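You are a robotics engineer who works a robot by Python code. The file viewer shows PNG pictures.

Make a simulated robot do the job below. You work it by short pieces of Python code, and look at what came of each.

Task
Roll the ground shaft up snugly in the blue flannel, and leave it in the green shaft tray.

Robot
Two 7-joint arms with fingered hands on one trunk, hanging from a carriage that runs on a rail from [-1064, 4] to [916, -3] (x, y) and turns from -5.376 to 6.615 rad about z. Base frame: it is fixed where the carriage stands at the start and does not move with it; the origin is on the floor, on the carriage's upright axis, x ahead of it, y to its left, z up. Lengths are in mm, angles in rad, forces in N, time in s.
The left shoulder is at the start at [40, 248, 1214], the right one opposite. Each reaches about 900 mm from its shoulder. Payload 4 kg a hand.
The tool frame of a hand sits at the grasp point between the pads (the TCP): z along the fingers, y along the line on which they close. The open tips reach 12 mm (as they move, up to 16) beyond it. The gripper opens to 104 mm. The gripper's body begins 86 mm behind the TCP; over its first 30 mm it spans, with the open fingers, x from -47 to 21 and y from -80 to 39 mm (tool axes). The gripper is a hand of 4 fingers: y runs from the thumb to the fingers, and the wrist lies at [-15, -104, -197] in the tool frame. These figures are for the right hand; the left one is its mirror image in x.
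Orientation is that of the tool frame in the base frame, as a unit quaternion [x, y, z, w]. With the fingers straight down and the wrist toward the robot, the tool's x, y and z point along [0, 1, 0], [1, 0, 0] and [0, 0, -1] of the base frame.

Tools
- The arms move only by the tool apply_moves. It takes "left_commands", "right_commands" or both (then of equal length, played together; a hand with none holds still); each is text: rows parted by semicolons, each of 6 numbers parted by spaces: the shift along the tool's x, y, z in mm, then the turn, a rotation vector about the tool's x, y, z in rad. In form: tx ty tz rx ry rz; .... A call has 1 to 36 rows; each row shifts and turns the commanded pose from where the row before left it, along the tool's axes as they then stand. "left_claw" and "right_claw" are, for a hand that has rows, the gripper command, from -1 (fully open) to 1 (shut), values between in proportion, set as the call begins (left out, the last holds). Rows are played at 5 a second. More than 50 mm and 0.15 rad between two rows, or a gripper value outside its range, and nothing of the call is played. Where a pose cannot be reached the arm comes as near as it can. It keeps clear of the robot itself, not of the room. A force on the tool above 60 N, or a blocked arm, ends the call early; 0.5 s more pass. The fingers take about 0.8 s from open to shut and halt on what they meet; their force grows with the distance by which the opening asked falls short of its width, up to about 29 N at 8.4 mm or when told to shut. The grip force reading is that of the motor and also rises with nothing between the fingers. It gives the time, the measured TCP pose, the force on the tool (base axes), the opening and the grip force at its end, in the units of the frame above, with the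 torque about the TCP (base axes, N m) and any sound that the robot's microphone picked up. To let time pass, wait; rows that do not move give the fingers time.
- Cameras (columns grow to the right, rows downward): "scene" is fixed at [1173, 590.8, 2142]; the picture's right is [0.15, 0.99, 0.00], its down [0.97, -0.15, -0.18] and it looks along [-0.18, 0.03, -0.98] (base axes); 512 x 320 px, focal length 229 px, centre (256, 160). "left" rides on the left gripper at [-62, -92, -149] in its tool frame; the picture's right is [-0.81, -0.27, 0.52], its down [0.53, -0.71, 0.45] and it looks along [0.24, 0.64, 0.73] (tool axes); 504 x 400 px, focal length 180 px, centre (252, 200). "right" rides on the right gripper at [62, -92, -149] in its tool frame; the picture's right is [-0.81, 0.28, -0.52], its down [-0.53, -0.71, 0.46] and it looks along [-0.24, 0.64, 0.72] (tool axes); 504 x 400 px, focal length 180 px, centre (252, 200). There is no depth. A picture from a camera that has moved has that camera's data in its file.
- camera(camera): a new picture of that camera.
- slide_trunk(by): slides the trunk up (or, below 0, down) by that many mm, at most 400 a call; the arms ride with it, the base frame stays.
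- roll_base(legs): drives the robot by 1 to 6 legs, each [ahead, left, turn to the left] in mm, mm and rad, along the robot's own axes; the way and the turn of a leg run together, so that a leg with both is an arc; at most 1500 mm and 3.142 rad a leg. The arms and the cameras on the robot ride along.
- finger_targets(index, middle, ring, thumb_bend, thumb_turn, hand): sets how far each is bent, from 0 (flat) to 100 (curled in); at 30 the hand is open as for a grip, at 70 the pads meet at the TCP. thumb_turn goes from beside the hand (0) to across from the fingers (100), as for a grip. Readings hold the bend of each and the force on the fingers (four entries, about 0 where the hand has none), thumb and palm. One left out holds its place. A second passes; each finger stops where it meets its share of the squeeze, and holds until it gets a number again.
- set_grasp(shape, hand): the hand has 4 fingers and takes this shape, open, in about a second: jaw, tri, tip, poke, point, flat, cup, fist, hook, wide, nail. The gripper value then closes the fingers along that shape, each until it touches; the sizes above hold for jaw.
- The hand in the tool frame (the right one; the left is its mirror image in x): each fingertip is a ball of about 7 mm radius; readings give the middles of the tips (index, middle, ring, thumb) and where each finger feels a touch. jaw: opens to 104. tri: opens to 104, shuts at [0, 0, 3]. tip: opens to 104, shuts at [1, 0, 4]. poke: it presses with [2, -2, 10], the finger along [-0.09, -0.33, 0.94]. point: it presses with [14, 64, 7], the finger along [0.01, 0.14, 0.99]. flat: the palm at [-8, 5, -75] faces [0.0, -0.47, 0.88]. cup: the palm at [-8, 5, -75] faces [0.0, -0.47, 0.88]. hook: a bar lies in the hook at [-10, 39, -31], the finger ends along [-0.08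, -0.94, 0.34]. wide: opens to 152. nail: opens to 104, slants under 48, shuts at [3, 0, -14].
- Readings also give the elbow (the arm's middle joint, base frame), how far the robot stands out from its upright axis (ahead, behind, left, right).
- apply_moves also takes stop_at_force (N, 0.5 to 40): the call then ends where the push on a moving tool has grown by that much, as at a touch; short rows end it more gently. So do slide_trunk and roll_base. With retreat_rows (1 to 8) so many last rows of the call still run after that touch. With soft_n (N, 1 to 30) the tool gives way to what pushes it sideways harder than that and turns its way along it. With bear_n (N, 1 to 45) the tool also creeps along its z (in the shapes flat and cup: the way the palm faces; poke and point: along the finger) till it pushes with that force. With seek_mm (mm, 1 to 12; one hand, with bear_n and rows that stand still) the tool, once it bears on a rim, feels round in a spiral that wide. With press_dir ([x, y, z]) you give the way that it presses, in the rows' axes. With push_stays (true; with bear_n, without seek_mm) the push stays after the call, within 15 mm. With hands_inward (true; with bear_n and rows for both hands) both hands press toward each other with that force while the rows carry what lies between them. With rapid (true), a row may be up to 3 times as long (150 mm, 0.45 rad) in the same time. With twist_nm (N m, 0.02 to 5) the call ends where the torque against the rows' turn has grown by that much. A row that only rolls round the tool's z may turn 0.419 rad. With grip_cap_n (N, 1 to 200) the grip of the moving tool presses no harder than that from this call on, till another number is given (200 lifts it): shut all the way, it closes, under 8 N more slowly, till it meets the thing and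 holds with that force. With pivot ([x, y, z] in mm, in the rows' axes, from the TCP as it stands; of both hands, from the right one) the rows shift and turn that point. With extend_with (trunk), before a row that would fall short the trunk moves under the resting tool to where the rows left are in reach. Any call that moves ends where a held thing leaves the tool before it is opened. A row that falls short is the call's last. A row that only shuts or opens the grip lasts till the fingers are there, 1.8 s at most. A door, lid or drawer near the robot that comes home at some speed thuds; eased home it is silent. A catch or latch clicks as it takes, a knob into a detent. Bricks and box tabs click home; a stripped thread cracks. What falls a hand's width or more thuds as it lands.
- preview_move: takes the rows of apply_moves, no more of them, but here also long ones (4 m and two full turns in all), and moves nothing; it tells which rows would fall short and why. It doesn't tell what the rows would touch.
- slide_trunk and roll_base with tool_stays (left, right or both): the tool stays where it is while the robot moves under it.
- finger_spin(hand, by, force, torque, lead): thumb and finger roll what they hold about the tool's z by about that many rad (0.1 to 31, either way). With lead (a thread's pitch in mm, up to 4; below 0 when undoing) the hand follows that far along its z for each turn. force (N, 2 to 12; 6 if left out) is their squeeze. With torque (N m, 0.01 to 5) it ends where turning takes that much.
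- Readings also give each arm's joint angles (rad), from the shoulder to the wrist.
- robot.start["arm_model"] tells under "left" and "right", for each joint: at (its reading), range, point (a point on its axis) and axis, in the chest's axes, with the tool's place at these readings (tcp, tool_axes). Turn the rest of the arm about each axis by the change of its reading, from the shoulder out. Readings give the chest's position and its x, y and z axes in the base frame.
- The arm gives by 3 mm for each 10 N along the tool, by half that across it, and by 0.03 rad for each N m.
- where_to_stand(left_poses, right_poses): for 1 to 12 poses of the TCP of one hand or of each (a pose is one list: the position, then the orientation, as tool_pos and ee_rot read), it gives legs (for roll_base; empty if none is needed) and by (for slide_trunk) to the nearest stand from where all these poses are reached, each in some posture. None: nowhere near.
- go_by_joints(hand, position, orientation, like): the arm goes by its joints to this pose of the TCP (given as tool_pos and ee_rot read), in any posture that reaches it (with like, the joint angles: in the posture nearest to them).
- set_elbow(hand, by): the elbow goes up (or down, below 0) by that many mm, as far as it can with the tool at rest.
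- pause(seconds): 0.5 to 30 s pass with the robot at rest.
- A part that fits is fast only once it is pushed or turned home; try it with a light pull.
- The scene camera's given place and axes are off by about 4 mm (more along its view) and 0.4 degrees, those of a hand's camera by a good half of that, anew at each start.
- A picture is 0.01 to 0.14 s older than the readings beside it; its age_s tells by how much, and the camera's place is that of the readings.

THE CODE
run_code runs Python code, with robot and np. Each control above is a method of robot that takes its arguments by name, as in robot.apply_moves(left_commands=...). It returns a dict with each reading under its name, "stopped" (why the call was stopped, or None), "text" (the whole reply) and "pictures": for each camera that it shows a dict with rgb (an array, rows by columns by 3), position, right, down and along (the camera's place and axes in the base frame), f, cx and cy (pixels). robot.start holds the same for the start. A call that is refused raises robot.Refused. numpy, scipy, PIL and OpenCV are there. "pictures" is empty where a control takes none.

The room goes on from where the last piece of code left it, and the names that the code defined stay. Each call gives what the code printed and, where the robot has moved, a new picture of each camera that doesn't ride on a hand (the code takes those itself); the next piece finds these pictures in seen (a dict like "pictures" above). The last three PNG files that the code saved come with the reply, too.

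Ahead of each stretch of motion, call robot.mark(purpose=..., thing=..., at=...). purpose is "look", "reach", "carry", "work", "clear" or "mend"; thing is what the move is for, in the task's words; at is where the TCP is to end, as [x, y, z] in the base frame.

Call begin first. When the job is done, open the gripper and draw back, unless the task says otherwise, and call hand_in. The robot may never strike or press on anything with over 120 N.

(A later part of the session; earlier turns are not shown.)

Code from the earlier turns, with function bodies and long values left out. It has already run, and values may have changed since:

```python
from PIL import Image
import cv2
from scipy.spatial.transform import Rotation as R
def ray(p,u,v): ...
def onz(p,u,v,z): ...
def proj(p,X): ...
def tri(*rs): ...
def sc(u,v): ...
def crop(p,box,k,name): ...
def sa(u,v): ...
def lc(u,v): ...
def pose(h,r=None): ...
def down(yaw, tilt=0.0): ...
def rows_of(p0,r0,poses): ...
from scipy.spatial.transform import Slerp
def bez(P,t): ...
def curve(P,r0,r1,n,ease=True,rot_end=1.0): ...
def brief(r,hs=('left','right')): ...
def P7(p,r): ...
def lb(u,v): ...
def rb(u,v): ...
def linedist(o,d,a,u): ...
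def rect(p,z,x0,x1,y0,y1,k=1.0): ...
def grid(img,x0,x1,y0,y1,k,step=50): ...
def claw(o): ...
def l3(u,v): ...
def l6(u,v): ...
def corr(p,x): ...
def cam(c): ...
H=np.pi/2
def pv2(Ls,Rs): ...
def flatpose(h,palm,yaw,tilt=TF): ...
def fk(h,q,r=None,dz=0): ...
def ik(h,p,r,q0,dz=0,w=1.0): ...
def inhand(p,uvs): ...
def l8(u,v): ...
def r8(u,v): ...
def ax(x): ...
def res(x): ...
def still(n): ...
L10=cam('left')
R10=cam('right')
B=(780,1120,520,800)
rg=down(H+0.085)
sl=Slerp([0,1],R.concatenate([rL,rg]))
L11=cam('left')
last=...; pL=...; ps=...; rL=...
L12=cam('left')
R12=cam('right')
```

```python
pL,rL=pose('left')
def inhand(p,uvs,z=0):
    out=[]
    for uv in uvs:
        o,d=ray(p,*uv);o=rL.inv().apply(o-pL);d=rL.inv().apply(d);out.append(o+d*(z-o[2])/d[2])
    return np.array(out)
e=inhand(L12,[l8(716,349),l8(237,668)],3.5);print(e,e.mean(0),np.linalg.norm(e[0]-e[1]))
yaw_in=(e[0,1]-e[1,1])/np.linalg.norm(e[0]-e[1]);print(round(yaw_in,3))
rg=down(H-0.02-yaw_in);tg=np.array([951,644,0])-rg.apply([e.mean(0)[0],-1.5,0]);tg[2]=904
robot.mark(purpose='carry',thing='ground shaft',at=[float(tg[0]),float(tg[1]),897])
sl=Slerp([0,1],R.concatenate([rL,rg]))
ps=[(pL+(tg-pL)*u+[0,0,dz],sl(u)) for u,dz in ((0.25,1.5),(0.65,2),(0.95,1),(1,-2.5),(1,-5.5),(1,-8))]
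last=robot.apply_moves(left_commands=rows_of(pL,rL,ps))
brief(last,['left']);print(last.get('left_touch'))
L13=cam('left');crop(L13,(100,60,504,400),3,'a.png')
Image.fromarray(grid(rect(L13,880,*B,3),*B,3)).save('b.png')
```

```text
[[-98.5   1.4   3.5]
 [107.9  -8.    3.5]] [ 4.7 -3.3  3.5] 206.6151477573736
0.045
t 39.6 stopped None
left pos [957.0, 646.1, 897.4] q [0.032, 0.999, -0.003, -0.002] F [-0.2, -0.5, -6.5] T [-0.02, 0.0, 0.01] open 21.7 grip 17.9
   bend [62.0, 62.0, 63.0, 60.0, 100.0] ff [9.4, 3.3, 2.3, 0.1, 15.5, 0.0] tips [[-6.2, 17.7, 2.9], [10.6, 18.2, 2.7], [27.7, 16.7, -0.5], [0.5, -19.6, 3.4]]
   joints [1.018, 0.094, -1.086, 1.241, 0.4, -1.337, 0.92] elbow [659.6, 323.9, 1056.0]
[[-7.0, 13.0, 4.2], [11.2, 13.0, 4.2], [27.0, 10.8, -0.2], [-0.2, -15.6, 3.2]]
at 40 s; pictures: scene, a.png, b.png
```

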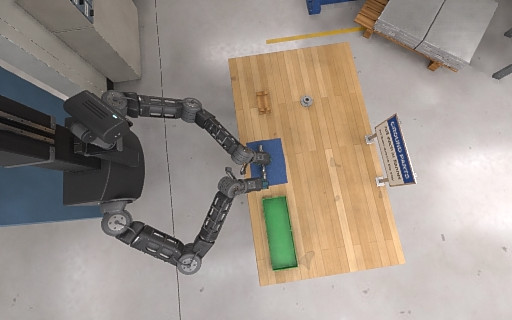

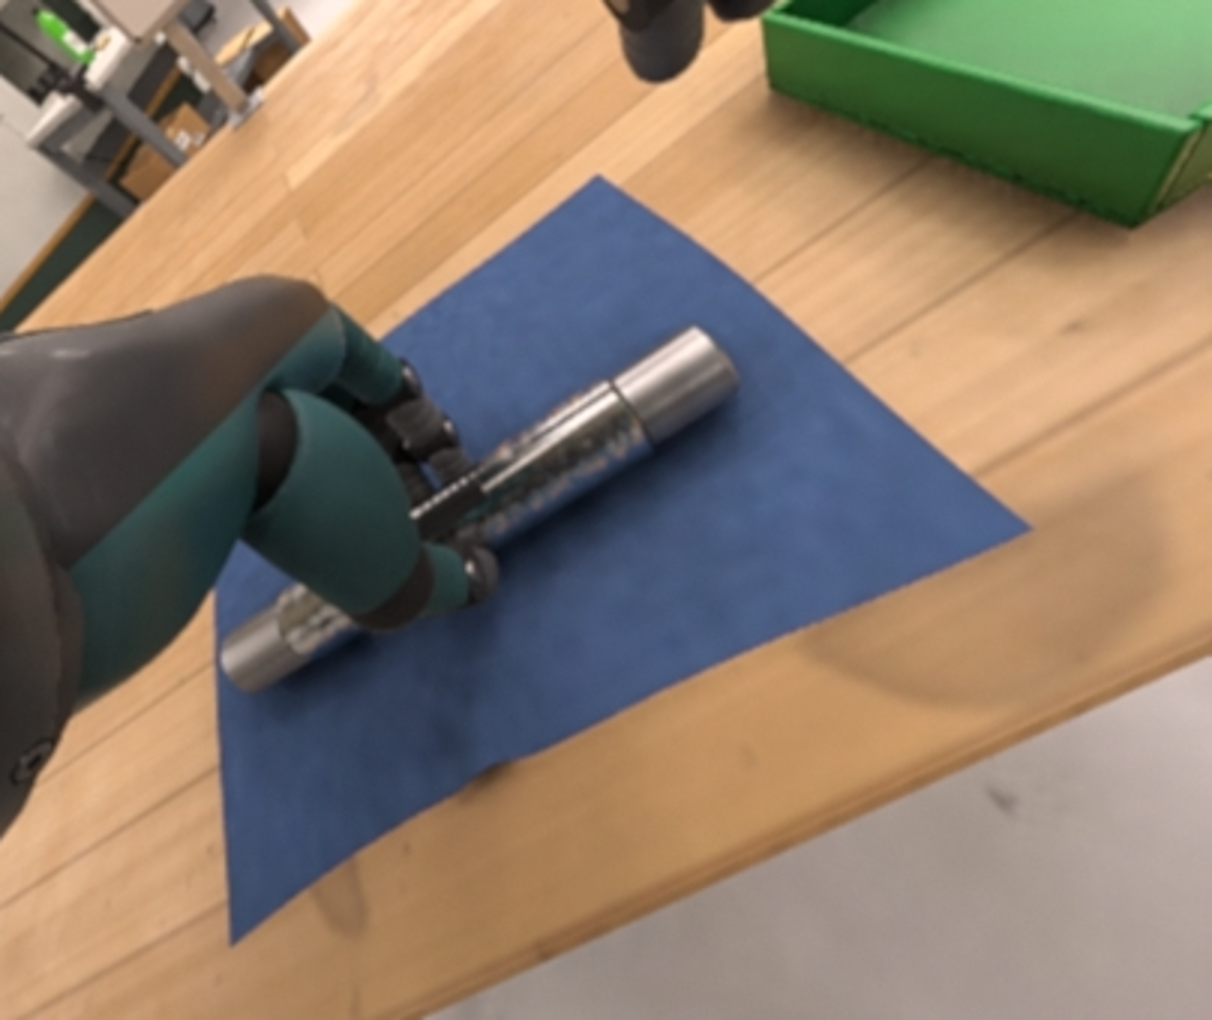

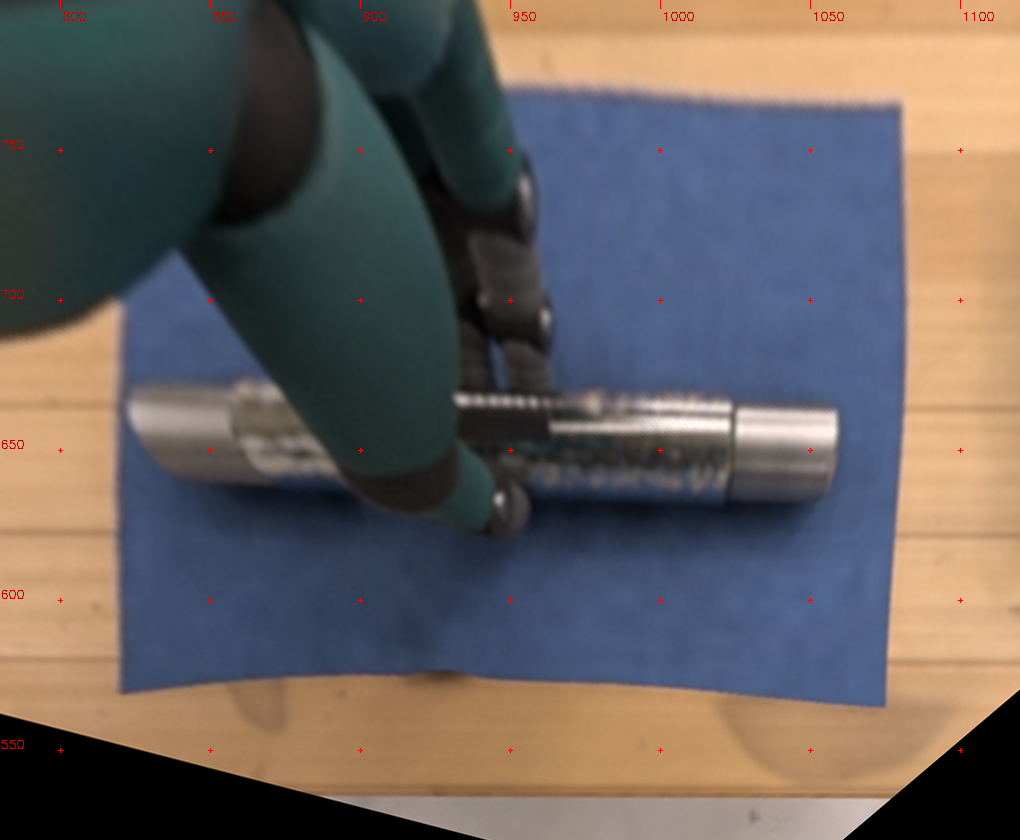

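```python
robot.mark(purpose='clear',thing='ground shaft',at=[957,646,925])
last=robot.apply_moves(left_commands='0 0 1.5 0 0 0')
print(last['left_tool_pos'],last['left_wrist_force'])
last=robot.apply_moves(left_commands='0 0 -1 0 0 0; 0 0 -3 0 0 0',left_claw=claw(38),grip_cap_n=200)
brief(last,['left']);print(last.get('left_touch'))
L14=cam('left');crop(L14,(100,60,504,400),3,'a.png')
```

```text
[957.1, 646.3, 896.9] [0.2, -1.0, -4.9]
t 42.3 stopped None
left pos [956.8, 645.3, 899.8] q [0.032, 0.999, -0.001, -0.001] F [0.3, -0.3, -1.0] T [0.02, 0.0, 0.03] open 37.4 grip 0.0
   bend [55.0, 56.0, 55.0, 55.0, 100.0] ff [0.0, 0.1, 0.0, 0.1, 0.0, 0.0] tips [[-5.6, 25.6, 3.6], [10.8, 25.6, 4.2], [27.9, 26.4, -0.1], [0.1, -27.2, 2.4]]
   joints [1.016, 0.096, -1.082, 1.251, 0.398, -1.342, 0.92] elbow [659.9, 322.1, 1054.2]
None
at 42 s; pictures: scene, a.png
```

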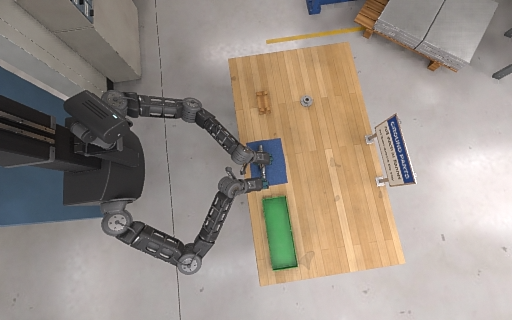

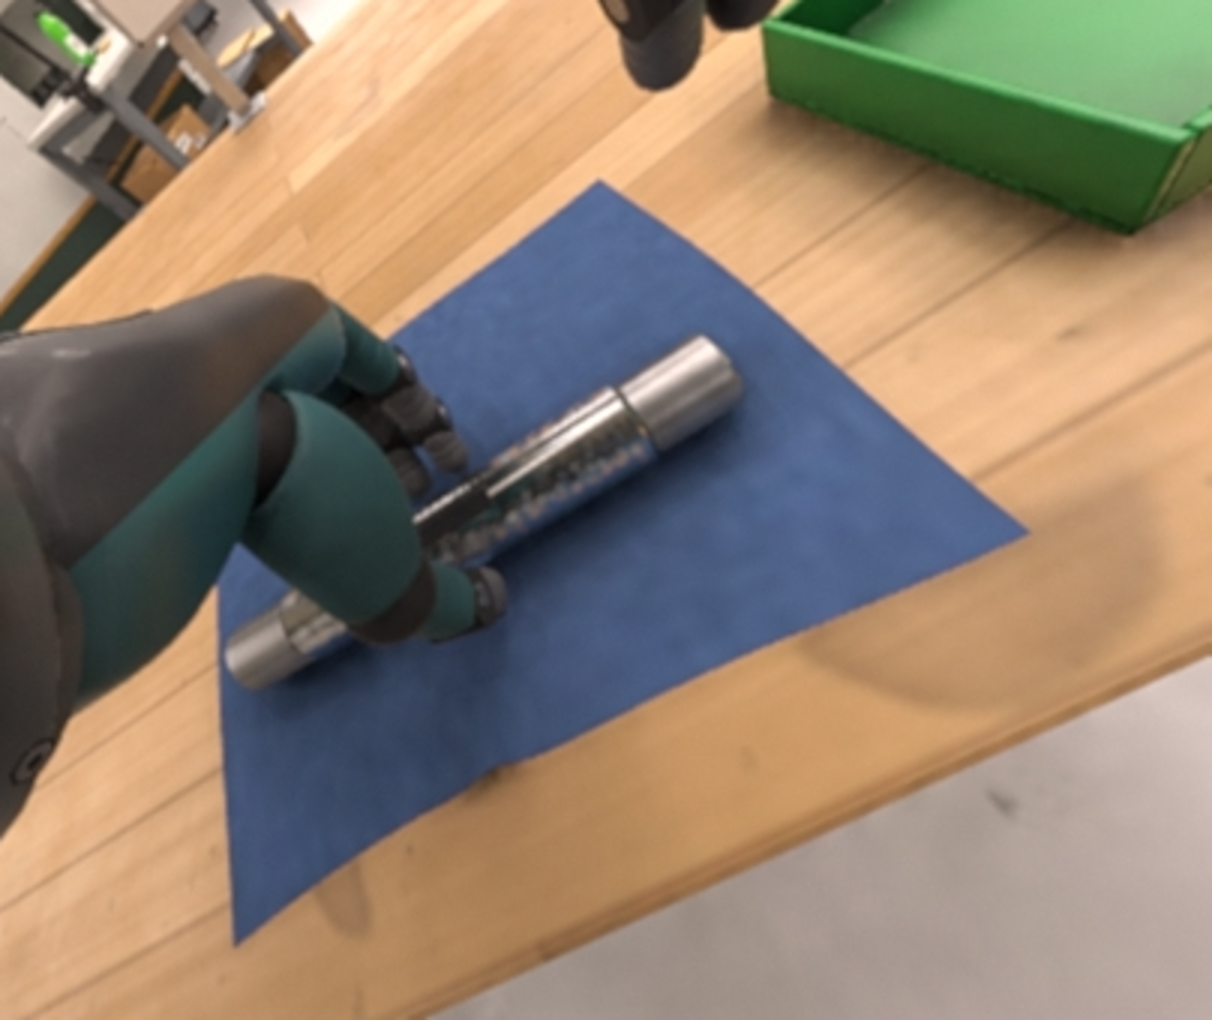

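```python
print('ends',onz(L14,*l8(724,361),895),onz(L14,*l8(239,665),895))
robot.mark(purpose='reach',thing='blue flannel',at=[866,592,892])
pl,rl=pose('left');pr,rr=pose('right')
RL=down(H-0.02-0.07);RR=down(H-0.02+0.07)
Ls=curve([pl,pl+[0,0,62],[880,600,965],[866,591,906]],rl,RL,9)
Rs=curve([pr,[1060,586,985],[1040,586,960],[1036,586,906]],rr,RR,9)
for (a,ra),(b,rb_) in zip(Ls,Rs):
    print(a,b,round(np.linalg.norm(a+ra.apply([-62,-92,-149])-b-rb_.apply([62,-92,-149]))))
def go2(Ls,Rs,**k):
    global last
    pl,rl=pose('left');pr,rr=pose('right')
    last=robot.apply_moves(left_commands=rows_of(pl,rl,Ls),right_commands=rows_of(pr,rr,Rs),**k);return last
def go1(h,Ps,**k):
    global last
    p,r=pose(h)
    last=robot.apply_moves(**{h+'_commands':rows_of(p,r,Ps)},**k);return last
```

```text
ends [1053.4  635.2  895. ] [848.4 645.3 895. ]
[956.  644.8 910.3] [1064.5  586.4  986.8] 95
[951.6 642.2 924.8] [1058.4  586.2  979.6] 77
[940.8 635.9 938.8] [1052.4  586.1  969.8] 56
[924.4 626.1 947.1] [1047.   586.   958.1] 39
[905.8 615.1 947.5] [1042.8  586.   945.6] 35
[888.9 605.  940.6] [1039.7  586.   933.1] 42
[876.4 597.4 928.8] [1037.7  586.   921.8] 50
[869.1 593.  915.9] [1036.6  586.   912.4] 56
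[866. 591. 906.] [1036.  586.  906.] 59
at 42 s; pictures: none, as the robot has not moved
```

```python
Ls=curve([pl,pl+[0,0,58],[872,604,955],[866,591,906]],rl,RL,9)
Rs=curve([pr,[1072,586,975],[1062,586,945],[1036,585,906]],rr,RR,9)
Rs=[(pr+[1,0,-2],Rs[0][1])]+curve([pr,[1072,586,975],[1064,586,935],[1036,585,906]],rr,RR,8)
for (a,ra),(b,rb_) in zip(Ls,Rs):
    print(a,b,round(np.linalg.norm(a+ra.apply([-62,-92,-149])-b-rb_.apply([62,-92,-149]))))
go2(Ls,Rs,right_claw=claw(26))
brief(last)
L15=cam('left');R15=cam('right');crop(L15,(100,60,504,400),3,'a.png');crop(R15,(0,60,404,400),3,'b.png')
```

```text
[955.9 644.8 909.8] [1070.5  586.6  988.8] 96
[950.8 642.3 923.3] [1069.9  586.4  983.3] 79
[939.  636.4 935.5] [1068.9  586.2  972.3] 61
[922.3 627.7 942.1] [1066.   586.   959.1] 50
[904.2 617.8 942.4] [1061.2  585.8  945.2] 51
[887.6 608.1 936.9] [1054.9  585.6  931.9] 58
[875.1 599.8 927. ] [1047.8  585.4  920.4] 62
[868.3 594.  915.3] [1041.   585.2  911.6] 62
[866. 591. 906.] [1036.  585.  906.] 59
t 45.2 stopped None
left pos [865.8, 591.9, 906.3] q [0.045, 0.999, 0.002, 0.0] F [-0.6, -0.7, 0.0] T [-0.03, 0.0, -0.03] open 37.4 grip 0.0
   bend [55.0, 56.0, 55.0, 55.0, 100.0] ff [0.0, 0.0, 0.0, 0.0, 0.0, 0.1] tips [[-5.6, 25.6, 3.6], [10.8, 25.6, 4.2], [27.9, 26.4, -0.1], [0.1, -27.2, 2.4]]
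   joints [0.888, 0.412, -1.03, 1.686, 0.445, -1.428, 0.918] elbow [558.3, 294.1, 1033.4]
right pos [1037.6, 583.5, 905.2] q [-0.027, 1.0, -0.002, 0.0] F [0.3, -0.2, 0.2] T [-0.01, -0.02, -0.01] open 25.5 grip 0.0
   bend [60.0, 60.0, 60.0, 60.0, 100.0] ff [0.0, 0.0, 0.1, 0.1, 0.1, 0.0] tips [[5.8, 20.2, 3.6], [-11.5, 20.1, 3.6], [-27.5, 20.6, -0.1], [0.7, -21.8, 3.9]]
   joints [0.955, 0.642, -1.115, 1.785, 0.592, -1.33, 0.951] elbow [1332.2, 262.4, 1064.2]
at 45 s; pictures: scene, a.png, b.png
```

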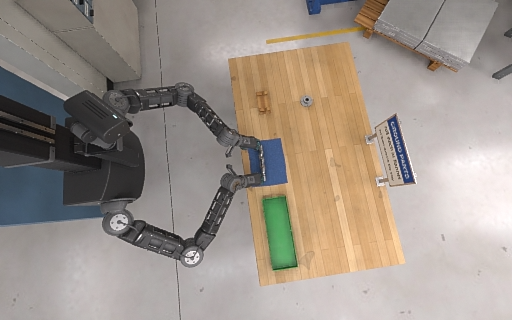

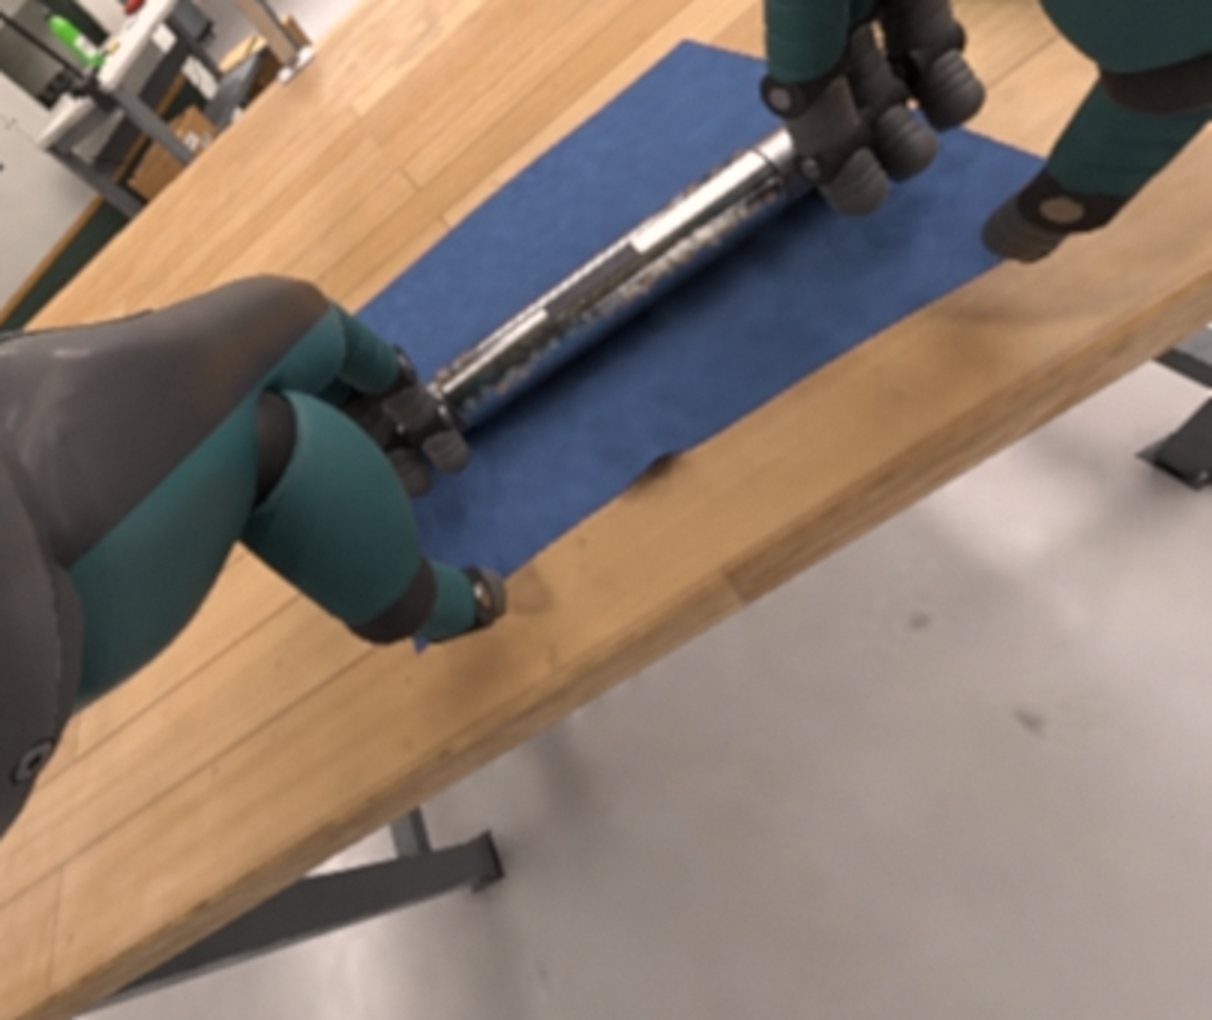

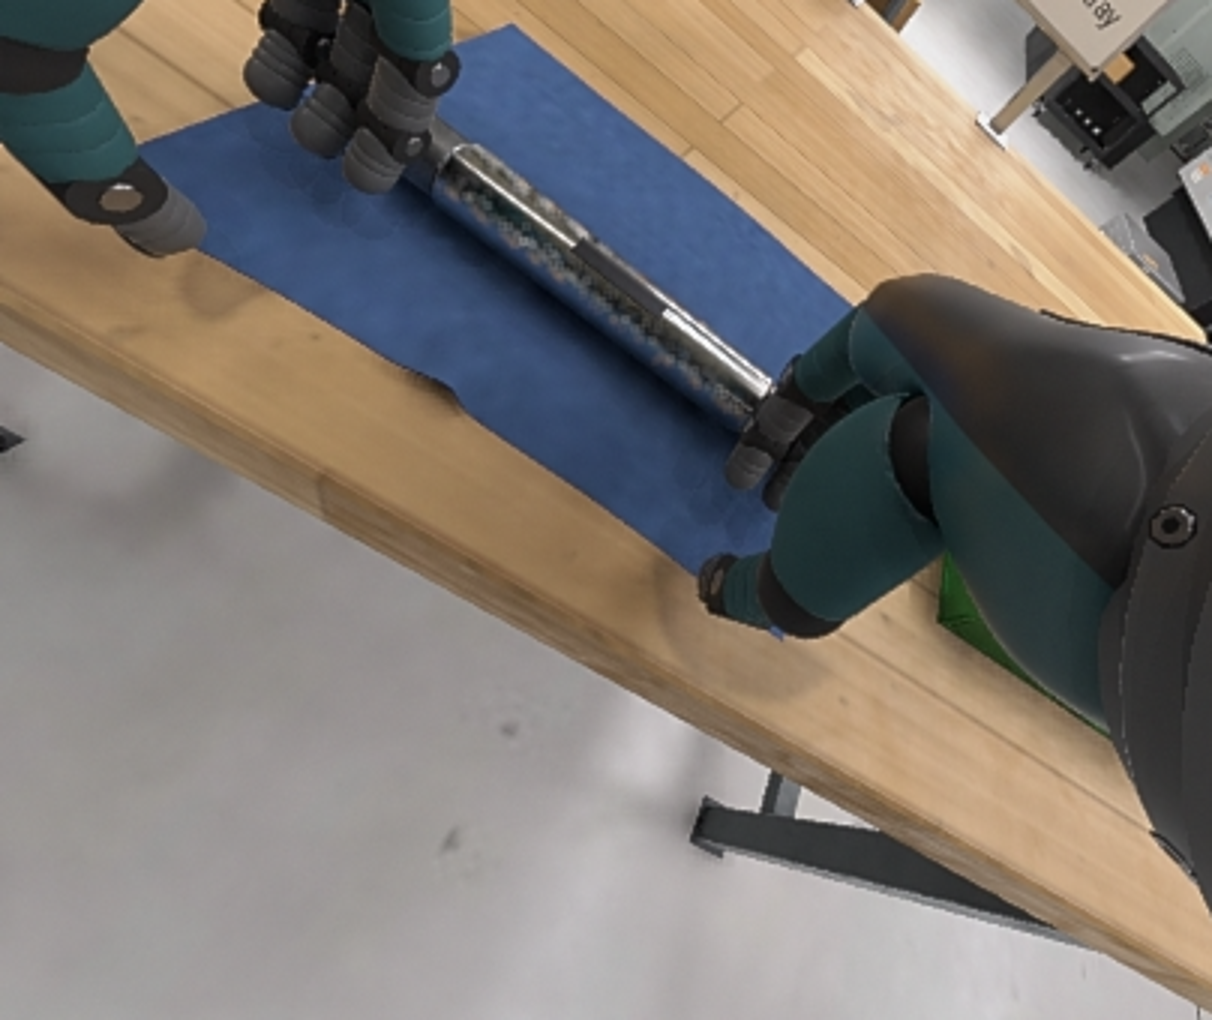

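```python
def tipsW(h):
    p,r=pose(h);return p+r.apply(np.array(last[h+'_fingertips']))
def over(p,pts,box,k,name=None,cols=None):
    im=np.array(Image.fromarray(p['rgb']).crop(box).resize(((box[2]-box[0])*k,(box[3]-box[1])*k),Image.BICUBIC))
    for i,X in enumerate(pts):
        uv=(proj(p,X)-box[:2])*k;cv2.drawMarker(im,(int(uv[0]),int(uv[1])),cols[i] if cols else (255,0,0),0,9,1)
    if name: Image.fromarray(im).save(name)
    return im
W=np.vstack([tipsW('left'),tipsW('right')]);print(W)
W0=W.copy();W0[:,2]=880
cols=[(255,0,0)]*8+[(255,255,0)]*8
over(L15,np.vstack([W,W0]),(200,50,480,300),4,'a.png',cols);over(R15,np.vstack([W,W0]),(24,50,304,300),4,'b.png',cols)
Image.fromarray(np.vstack([grid(rect(p,880,*B,3),*B,3)[300:] for p in (L15,R15)])).save('c.png')
```

```text
[[ 873.7  616.9  902.8]
 [ 857.3  618.4  902.2]
 [ 840.4  620.7  906.5]
 [ 863.3  564.8  903.8]
 [1030.7  603.3  901.5]
 [1048.   604.2  901.5]
 [1063.9  605.6  905.2]
 [1038.1  561.7  901.4]]
at 45 s; pictures: a.png, b.png, c.png
```

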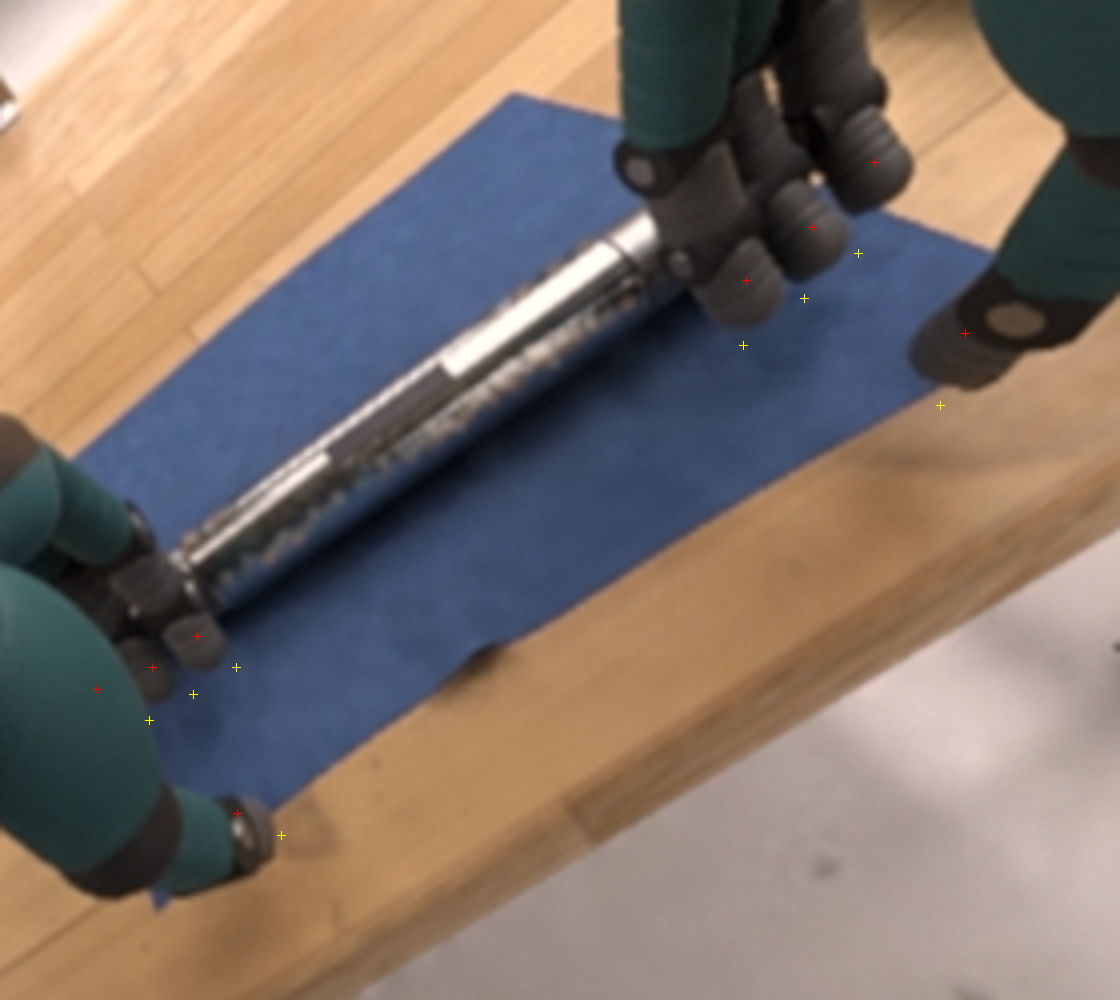

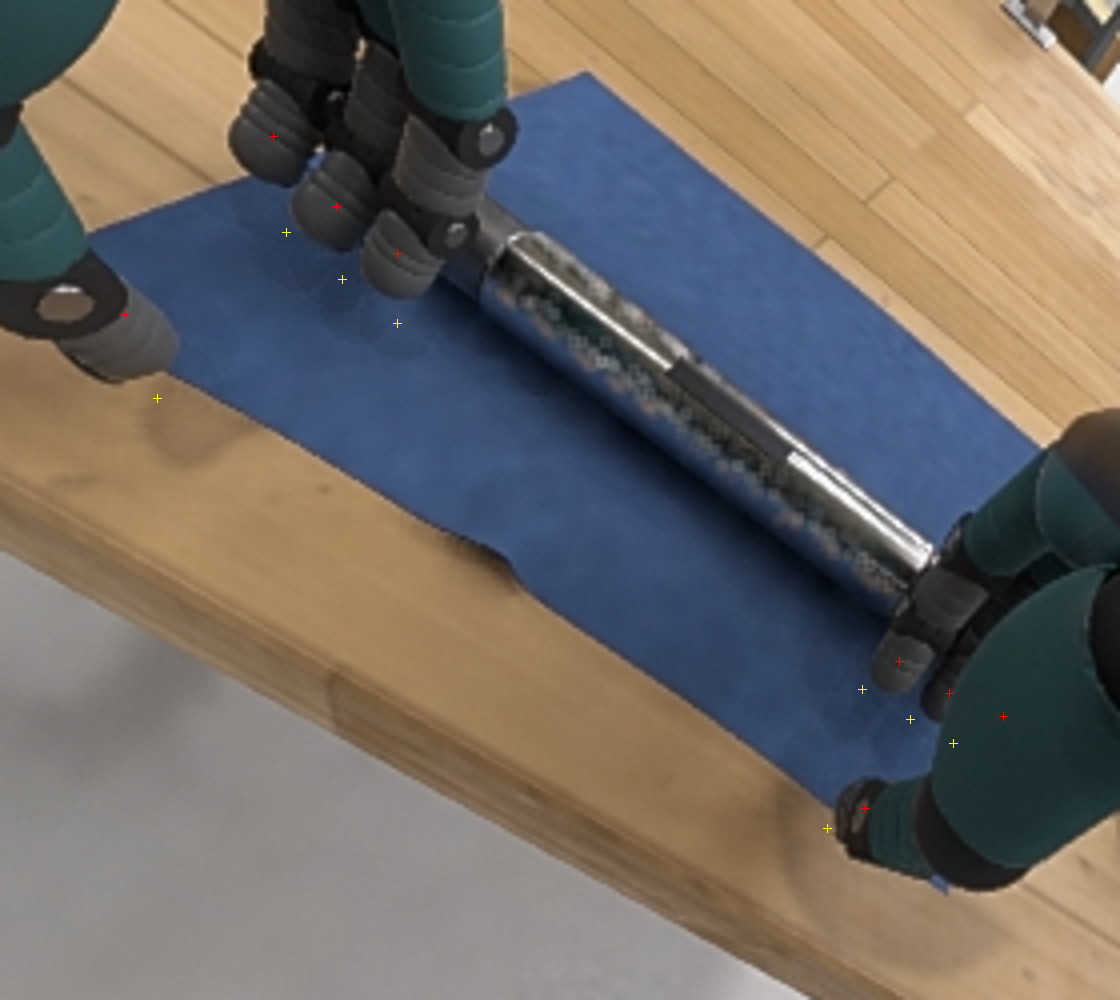

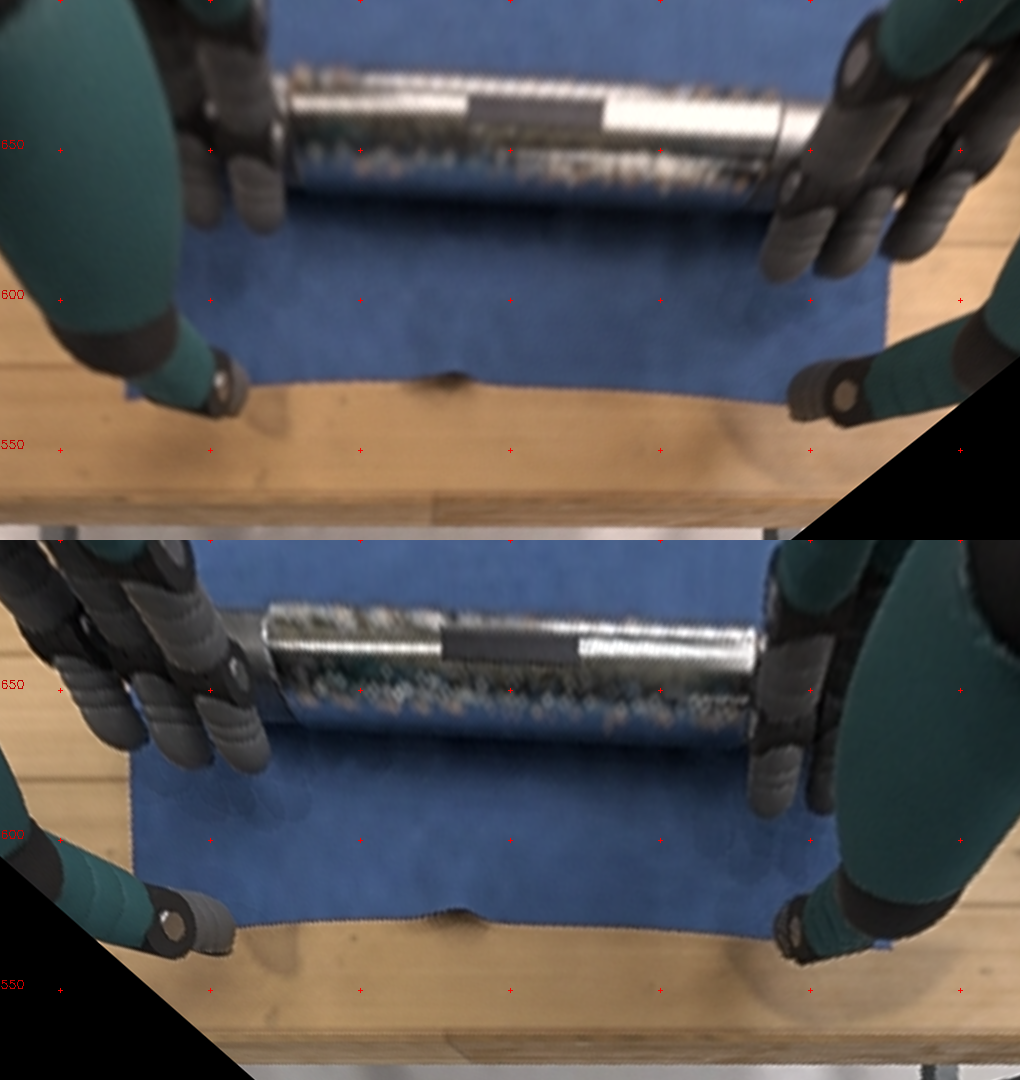

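```python
pl,rl=pose('left');pr,rr=pose('right')
Ls=[(np.array([866,591.3,899.]),RL),(np.array([866,591.3,893.5]),RL)]
Rs=[(np.array([1036.5,586.3,899.]),RR),(np.array([1036.5,586.8,893.5]),RR)]
go2(Ls,Rs,left_claw=claw(26))
print(last['left_tool_pos'],last['right_tool_pos'],last['left_wrist_force'],last['right_wrist_force'])
last=robot.apply_moves(left_commands=still(3),right_commands=still(3),bear_n=3.5)
print(last['text'])
L16=cam('left');R16=cam('right');crop(L16,(200,50,480,300),4,'a.png');crop(R16,(24,50,304,300),4,'b.png')
```

```text
[865.5, 590.6, 893.0] [1036.8, 587.1, 894.6] [-0.1, 0.2, -1.1] [0.1, -0.6, -0.7]
clock: 47.2
left_tool_pos: [865.2, 592.8, 891.5]
left_ee_rot: [0.045, 0.999, -0.001, 0.0]
left_wrist_force: [-1.3, -0.2, 3.8]
left_mean force: [-0.1, -0.16, 0.92]
left_wrist_torque: [0.09, -0.03, 0.03]
left_opening: 27.6
left_grip_force: 0.1
left_shape: jaw
left_bend: [61.0, 61.0, 60.0, 59.0, 100.0]
left_finger forces: [0.3, 0.0, 0.0, 0.0, 0.1, 0.1]
left_fingertips: [[-6.2, 19.2, 4.0], [11.2, 20.2, 3.9], [28.4, 21.8, 0.1], [-0.6, -21.3, 3.3]]
left_touch: [[-9.6, 19.4, 10.8], -, -, -]
left_joint angles: [0.869, 0.412, -1.037, 1.67, 0.433, -1.401, 0.918]
left_elbow: [560.8, 287.3, 1028.4]
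right_tool_pos: [1035.1, 586.6, 892.9]
right_ee_rot: [-0.027, 1.0, 0.003, 0.001]
right_wrist_force: [0.1, -0.6, 4.7]
right_mean force: [0.02, -0.85, 2.11]
right_wrist_torque: [-0.03, 0.04, 0.0]
right_opening: 25.6
right_grip_force: 0.0
right_shape: jaw
right_bend: [60.0, 61.0, 60.0, 60.0, 100.0]
right_finger forces: [0.0, 0.8, 0.1, 0.0, 3.2, 0.0]
right_fingertips: [[5.8, 20.2, 3.6], [-10.9, 18.1, 4.3], [-27.5, 20.6, -0.1], [0.7, -21.8, 3.9]]
right_touch: [-, [-11.6, 42.7, -6.1], -, [4.6, -24.5, 12.5]]
right_joint angles: [0.934, 0.635, -1.124, 1.766, 0.56, -1.299, 0.956]
right_elbow: [1329.0, 263.1, 1059.0]
left joints allow a turn about the tool's z of: [2.443, -1.047]
right joints allow a turn about the tool's z of: [2.443, -2.793]
trunk travel left (down, up): [-336.0, 427.0]
robot x, y, heading: [907.1, -1.9, 1.554]
stands out: [653.0, 94.0, 432.0, 497.0]
chest position: [906.9, -2.4, 1214.1]
chest axes: [[0.0164, 0.9999, 0.0002], [-0.9999, 0.0164, 0.0], [0.0, -0.0002, 1.0]]
at 48 s; pictures: scene, a.png, b.png
```

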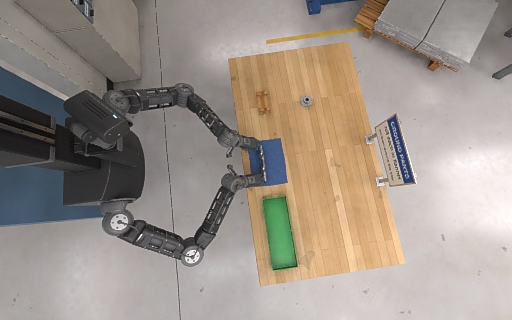

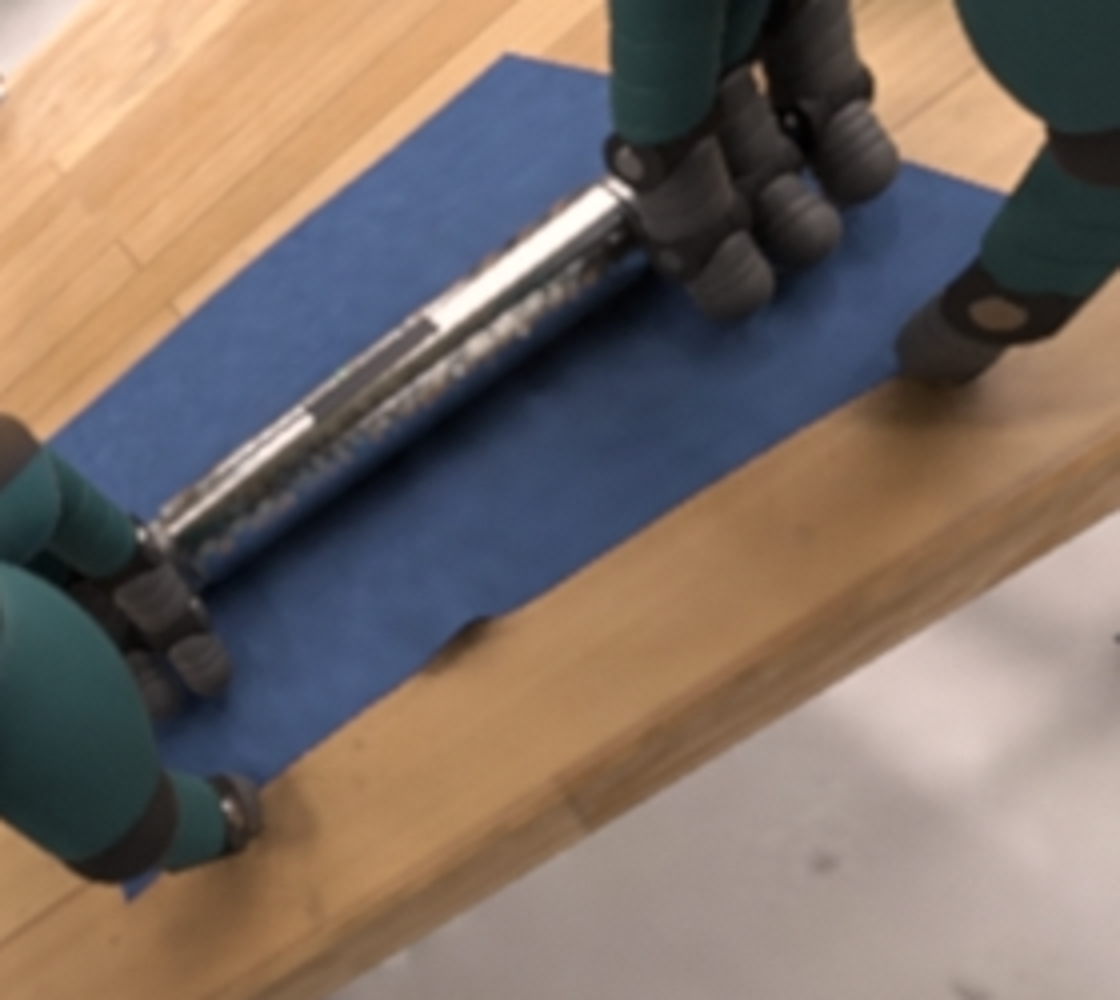

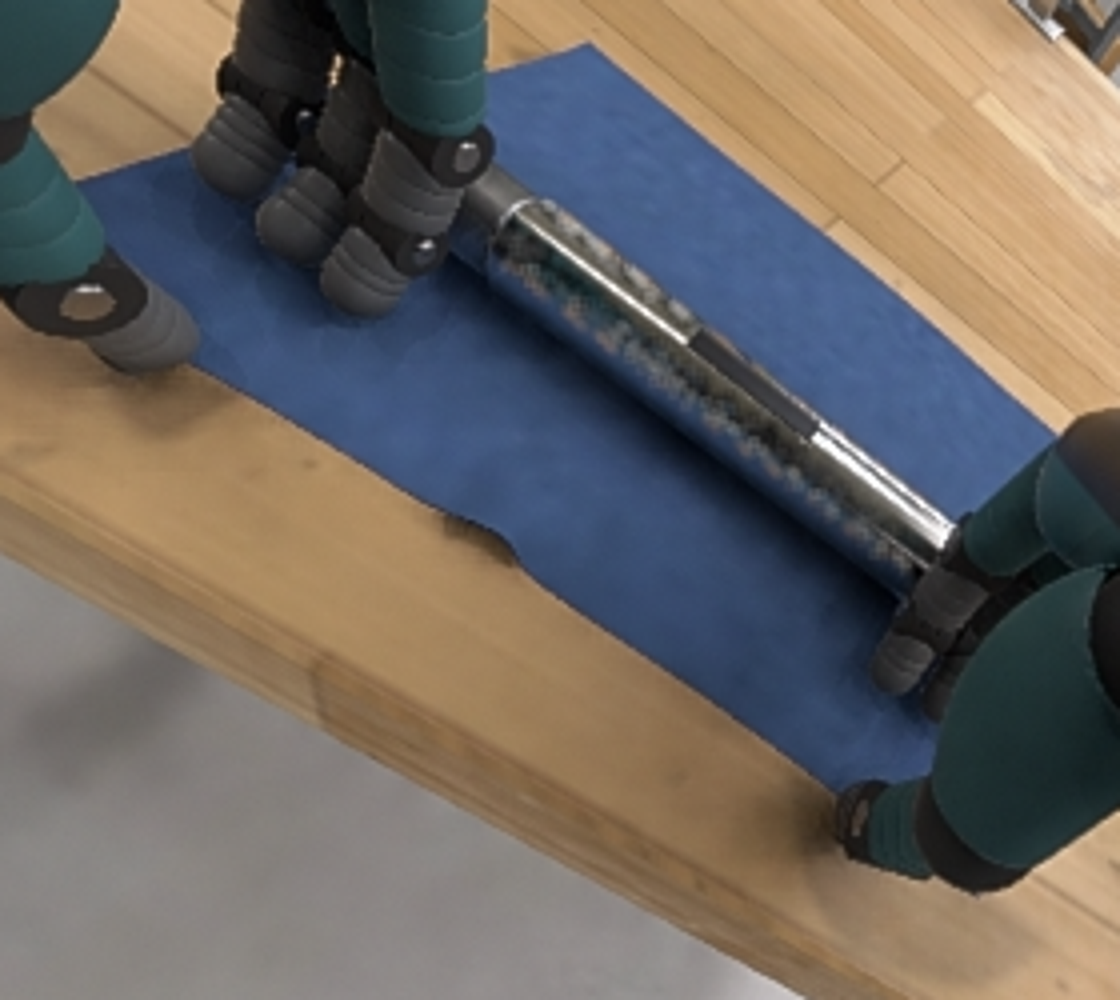

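```python
robot.mark(purpose='work',thing='blue flannel',at=[866,598,891])
last=robot.apply_moves(left_commands=still(2),right_commands=still(2),bear_n=3.5)
print(last['left_tool_pos'],last['right_tool_pos'],last['left_wrist_force'],last['right_wrist_force'],last['left_finger forces'],last['right_finger forces'])
c='0 3 0 0 0 0; 0 3 0 0 0 0; '+still(2)
last=robot.apply_moves(left_commands=c,right_commands=c,left_claw=1,right_claw=1,bear_n=3.5,grip_cap_n=200)
brief(last);print(last.get('left_touch'),last.get('right_touch'))
L17=cam('left');R17=cam('right');crop(L17,(200,50,480,300),4,'a.png');crop(R17,(24,50,304,300),4,'b.png')
```

```text
[865.3, 592.6, 891.6] [1034.9, 586.7, 893.0] [0.2, -0.1, 3.7] [0.3, -1.9, 4.7] [0.1, 0.0, 0.0, 0.1, 0.1, 0.1] [0.0, 0.6, 0.0, 0.0, 2.8, 0.1]
t 50.5 stopped None
left pos [867.0, 598.1, 892.1] q [0.045, 0.999, -0.001, 0.0] F [0.7, 0.9, 2.1] T [0.0, 0.01, -0.01] open 0.0 grip 0.1
   bend [70.0, 71.0, 71.0, 68.0, 100.0] ff [0.1, 0.0, 0.0, 0.0, 0.0, 0.0] tips [[-6.2, 4.8, 5.1], [11.4, 4.6, 4.2], [27.7, 4.8, 1.3], [0.3, -11.8, 3.5]]
   joints [0.878, 0.4, -1.033, 1.644, 0.435, -1.393, 0.909] elbow [562.4, 289.5, 1030.6]
right pos [1035.1, 593.9, 892.7] q [-0.026, 1.0, 0.003, 0.0] F [0.4, -1.6, 4.3] T [-0.07, 0.03, -0.02] open 0.0 grip 0.1
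   bend [70.0, 71.0, 71.0, 70.0, 100.0] ff [0.2, 0.1, 0.0, 0.0, 5.8, 0.1] tips [[6.0, 1.7, 4.1], [-10.5, 1.7, 3.7], [-27.7, 2.3, 1.2], [-1.2, -9.1, 4.5]]
   joints [0.942, 0.621, -1.122, 1.74, 0.565, -1.293, 0.946] elbow [1326.2, 262.5, 1061.4]
None [None, None, None, [2.9, -9.3, 9.9]]
at 52 s; pictures: scene, a.png, b.png
```

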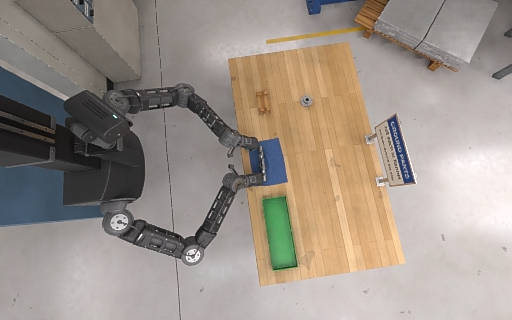

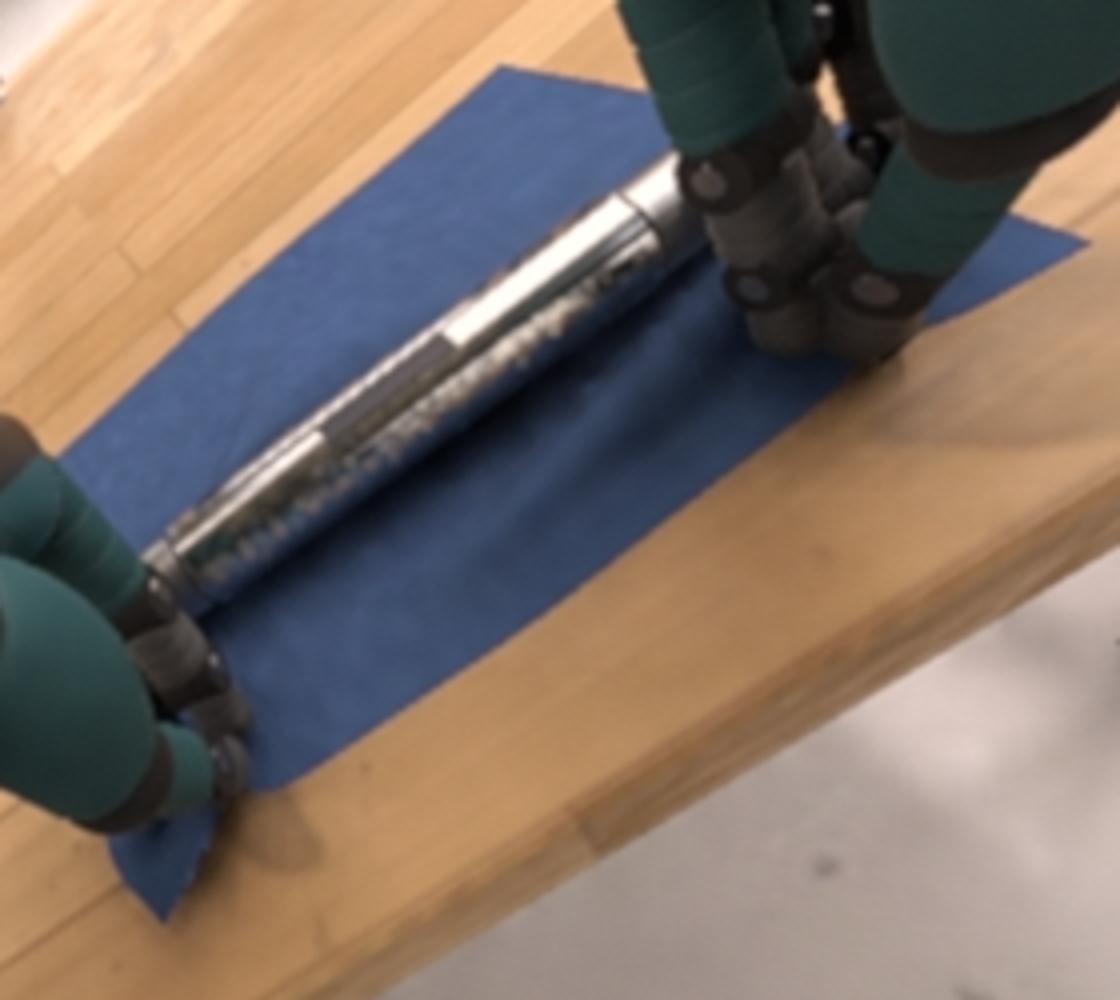

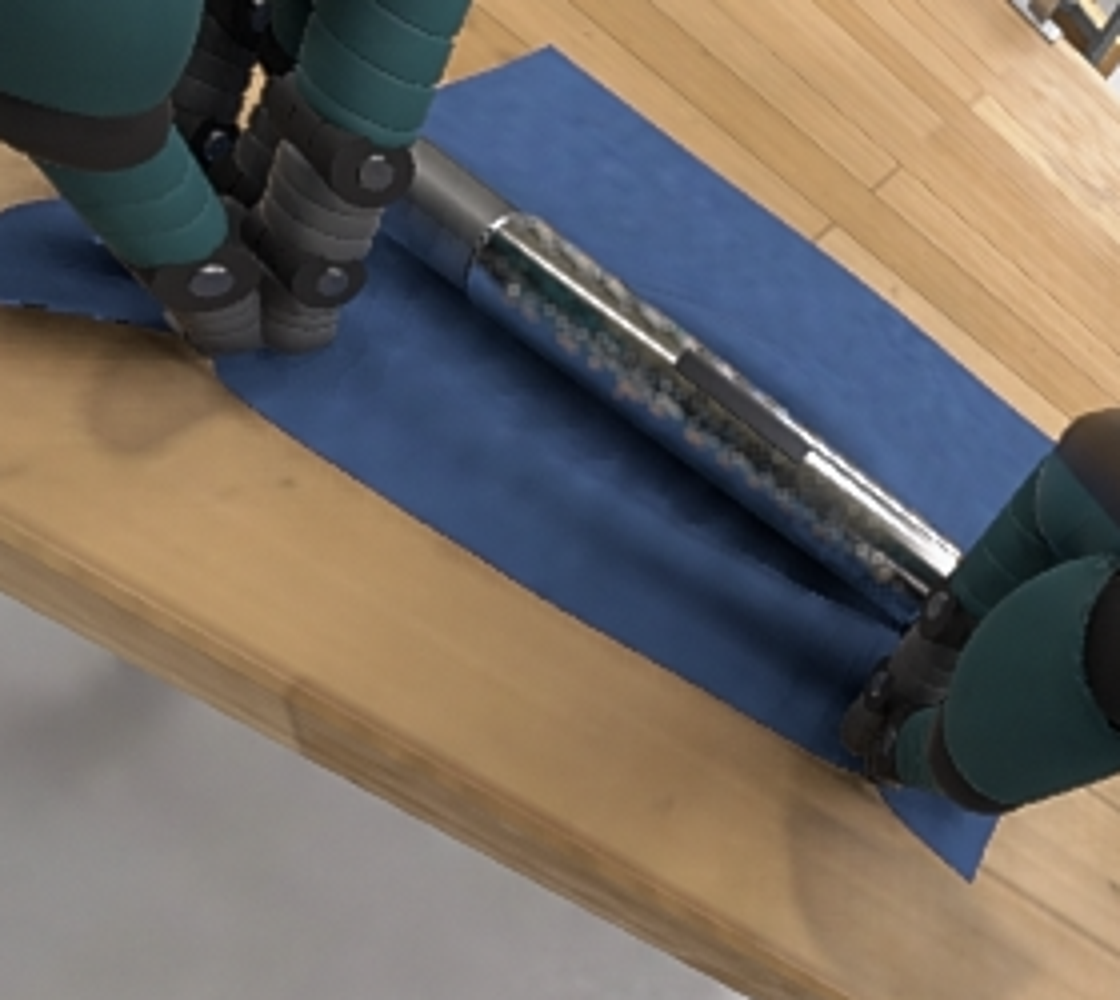

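```python
crop(R17,(0,85,130,175),9,'a.png');crop(L17,(365,85,485,165),10,'b.png');
print(last['text'])
a=np.array(Image.fromarray(L17['rgb']).crop((215,190,295,290)).resize((640,800),Image.BICUBIC));b=np.array(Image.fromarray(R17['rgb']).crop((210,180,290,280)).resize((640,800),Image.BICUBIC))
Image.fromarray((255*(np.hstack([a,b])/255.)**0.7).astype(np.uint8)).save('c.png')
```

```text
clock: 50.5
left_tool_pos: [867.0, 598.1, 892.1]
left_ee_rot: [0.045, 0.999, -0.001, 0.0]
left_wrist_force: [0.7, 0.9, 2.1]
left_mean force: [0.07, 1.09, 3.28]
left_wrist_torque: [0.0, 0.01, -0.01]
left_opening: 0.0
left_grip_force: 0.1
left_shape: jaw
left_bend: [70.0, 71.0, 71.0, 68.0, 100.0]
left_finger forces: [0.1, 0.0, 0.0, 0.0, 0.0, 0.0]
left_fingertips: [[-6.2, 4.8, 5.1], [11.4, 4.6, 4.2], [27.7, 4.8, 1.3], [0.3, -11.8, 3.5]]
left_joint angles: [0.878, 0.4, -1.033, 1.644, 0.435, -1.393, 0.909]
left_elbow: [562.4, 289.5, 1030.6]
right_tool_pos: [1035.1, 593.9, 892.7]
right_ee_rot: [-0.026, 1.0, 0.003, 0.0]
right_wrist_force: [0.4, -1.6, 4.3]
right_mean force: [-0.18, -1.5, 3.69]
right_wrist_torque: [-0.07, 0.03, -0.02]
right_opening: 0.0
right_grip_force: 0.1
right_shape: jaw
right_bend: [70.0, 71.0, 71.0, 70.0, 100.0]
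right_finger forces: [0.2, 0.1, 0.0, 0.0, 5.8, 0.1]
right_fingertips: [[6.0, 1.7, 4.1], [-10.5, 1.7, 3.7], [-27.7, 2.3, 1.2], [-1.2, -9.1, 4.5]]
right_touch: [-, -, -, [2.9, -9.3, 9.9]]
right_joint angles: [0.942, 0.621, -1.122, 1.74, 0.565, -1.293, 0.946]
right_elbow: [1326.2, 262.5, 1061.4]
left joints allow a turn about the tool's z of: [2.269, -2.094]
right joints allow a turn about the tool's z of: [2.618, -2.618]
trunk travel left (down, up): [-336.0, 427.0]
robot x, y, heading: [907.1, -1.9, 1.554]
stands out: [647.0, 94.0, 428.0, 494.0]
chest position: [906.9, -2.2, 1214.0]
chest axes: [[0.0164, 0.9999, 0.0005], [-0.9999, 0.0164, 0.0], [0.0, -0.0005, 1.0]]
at 52 s; pictures: a.png, b.png, c.png
```

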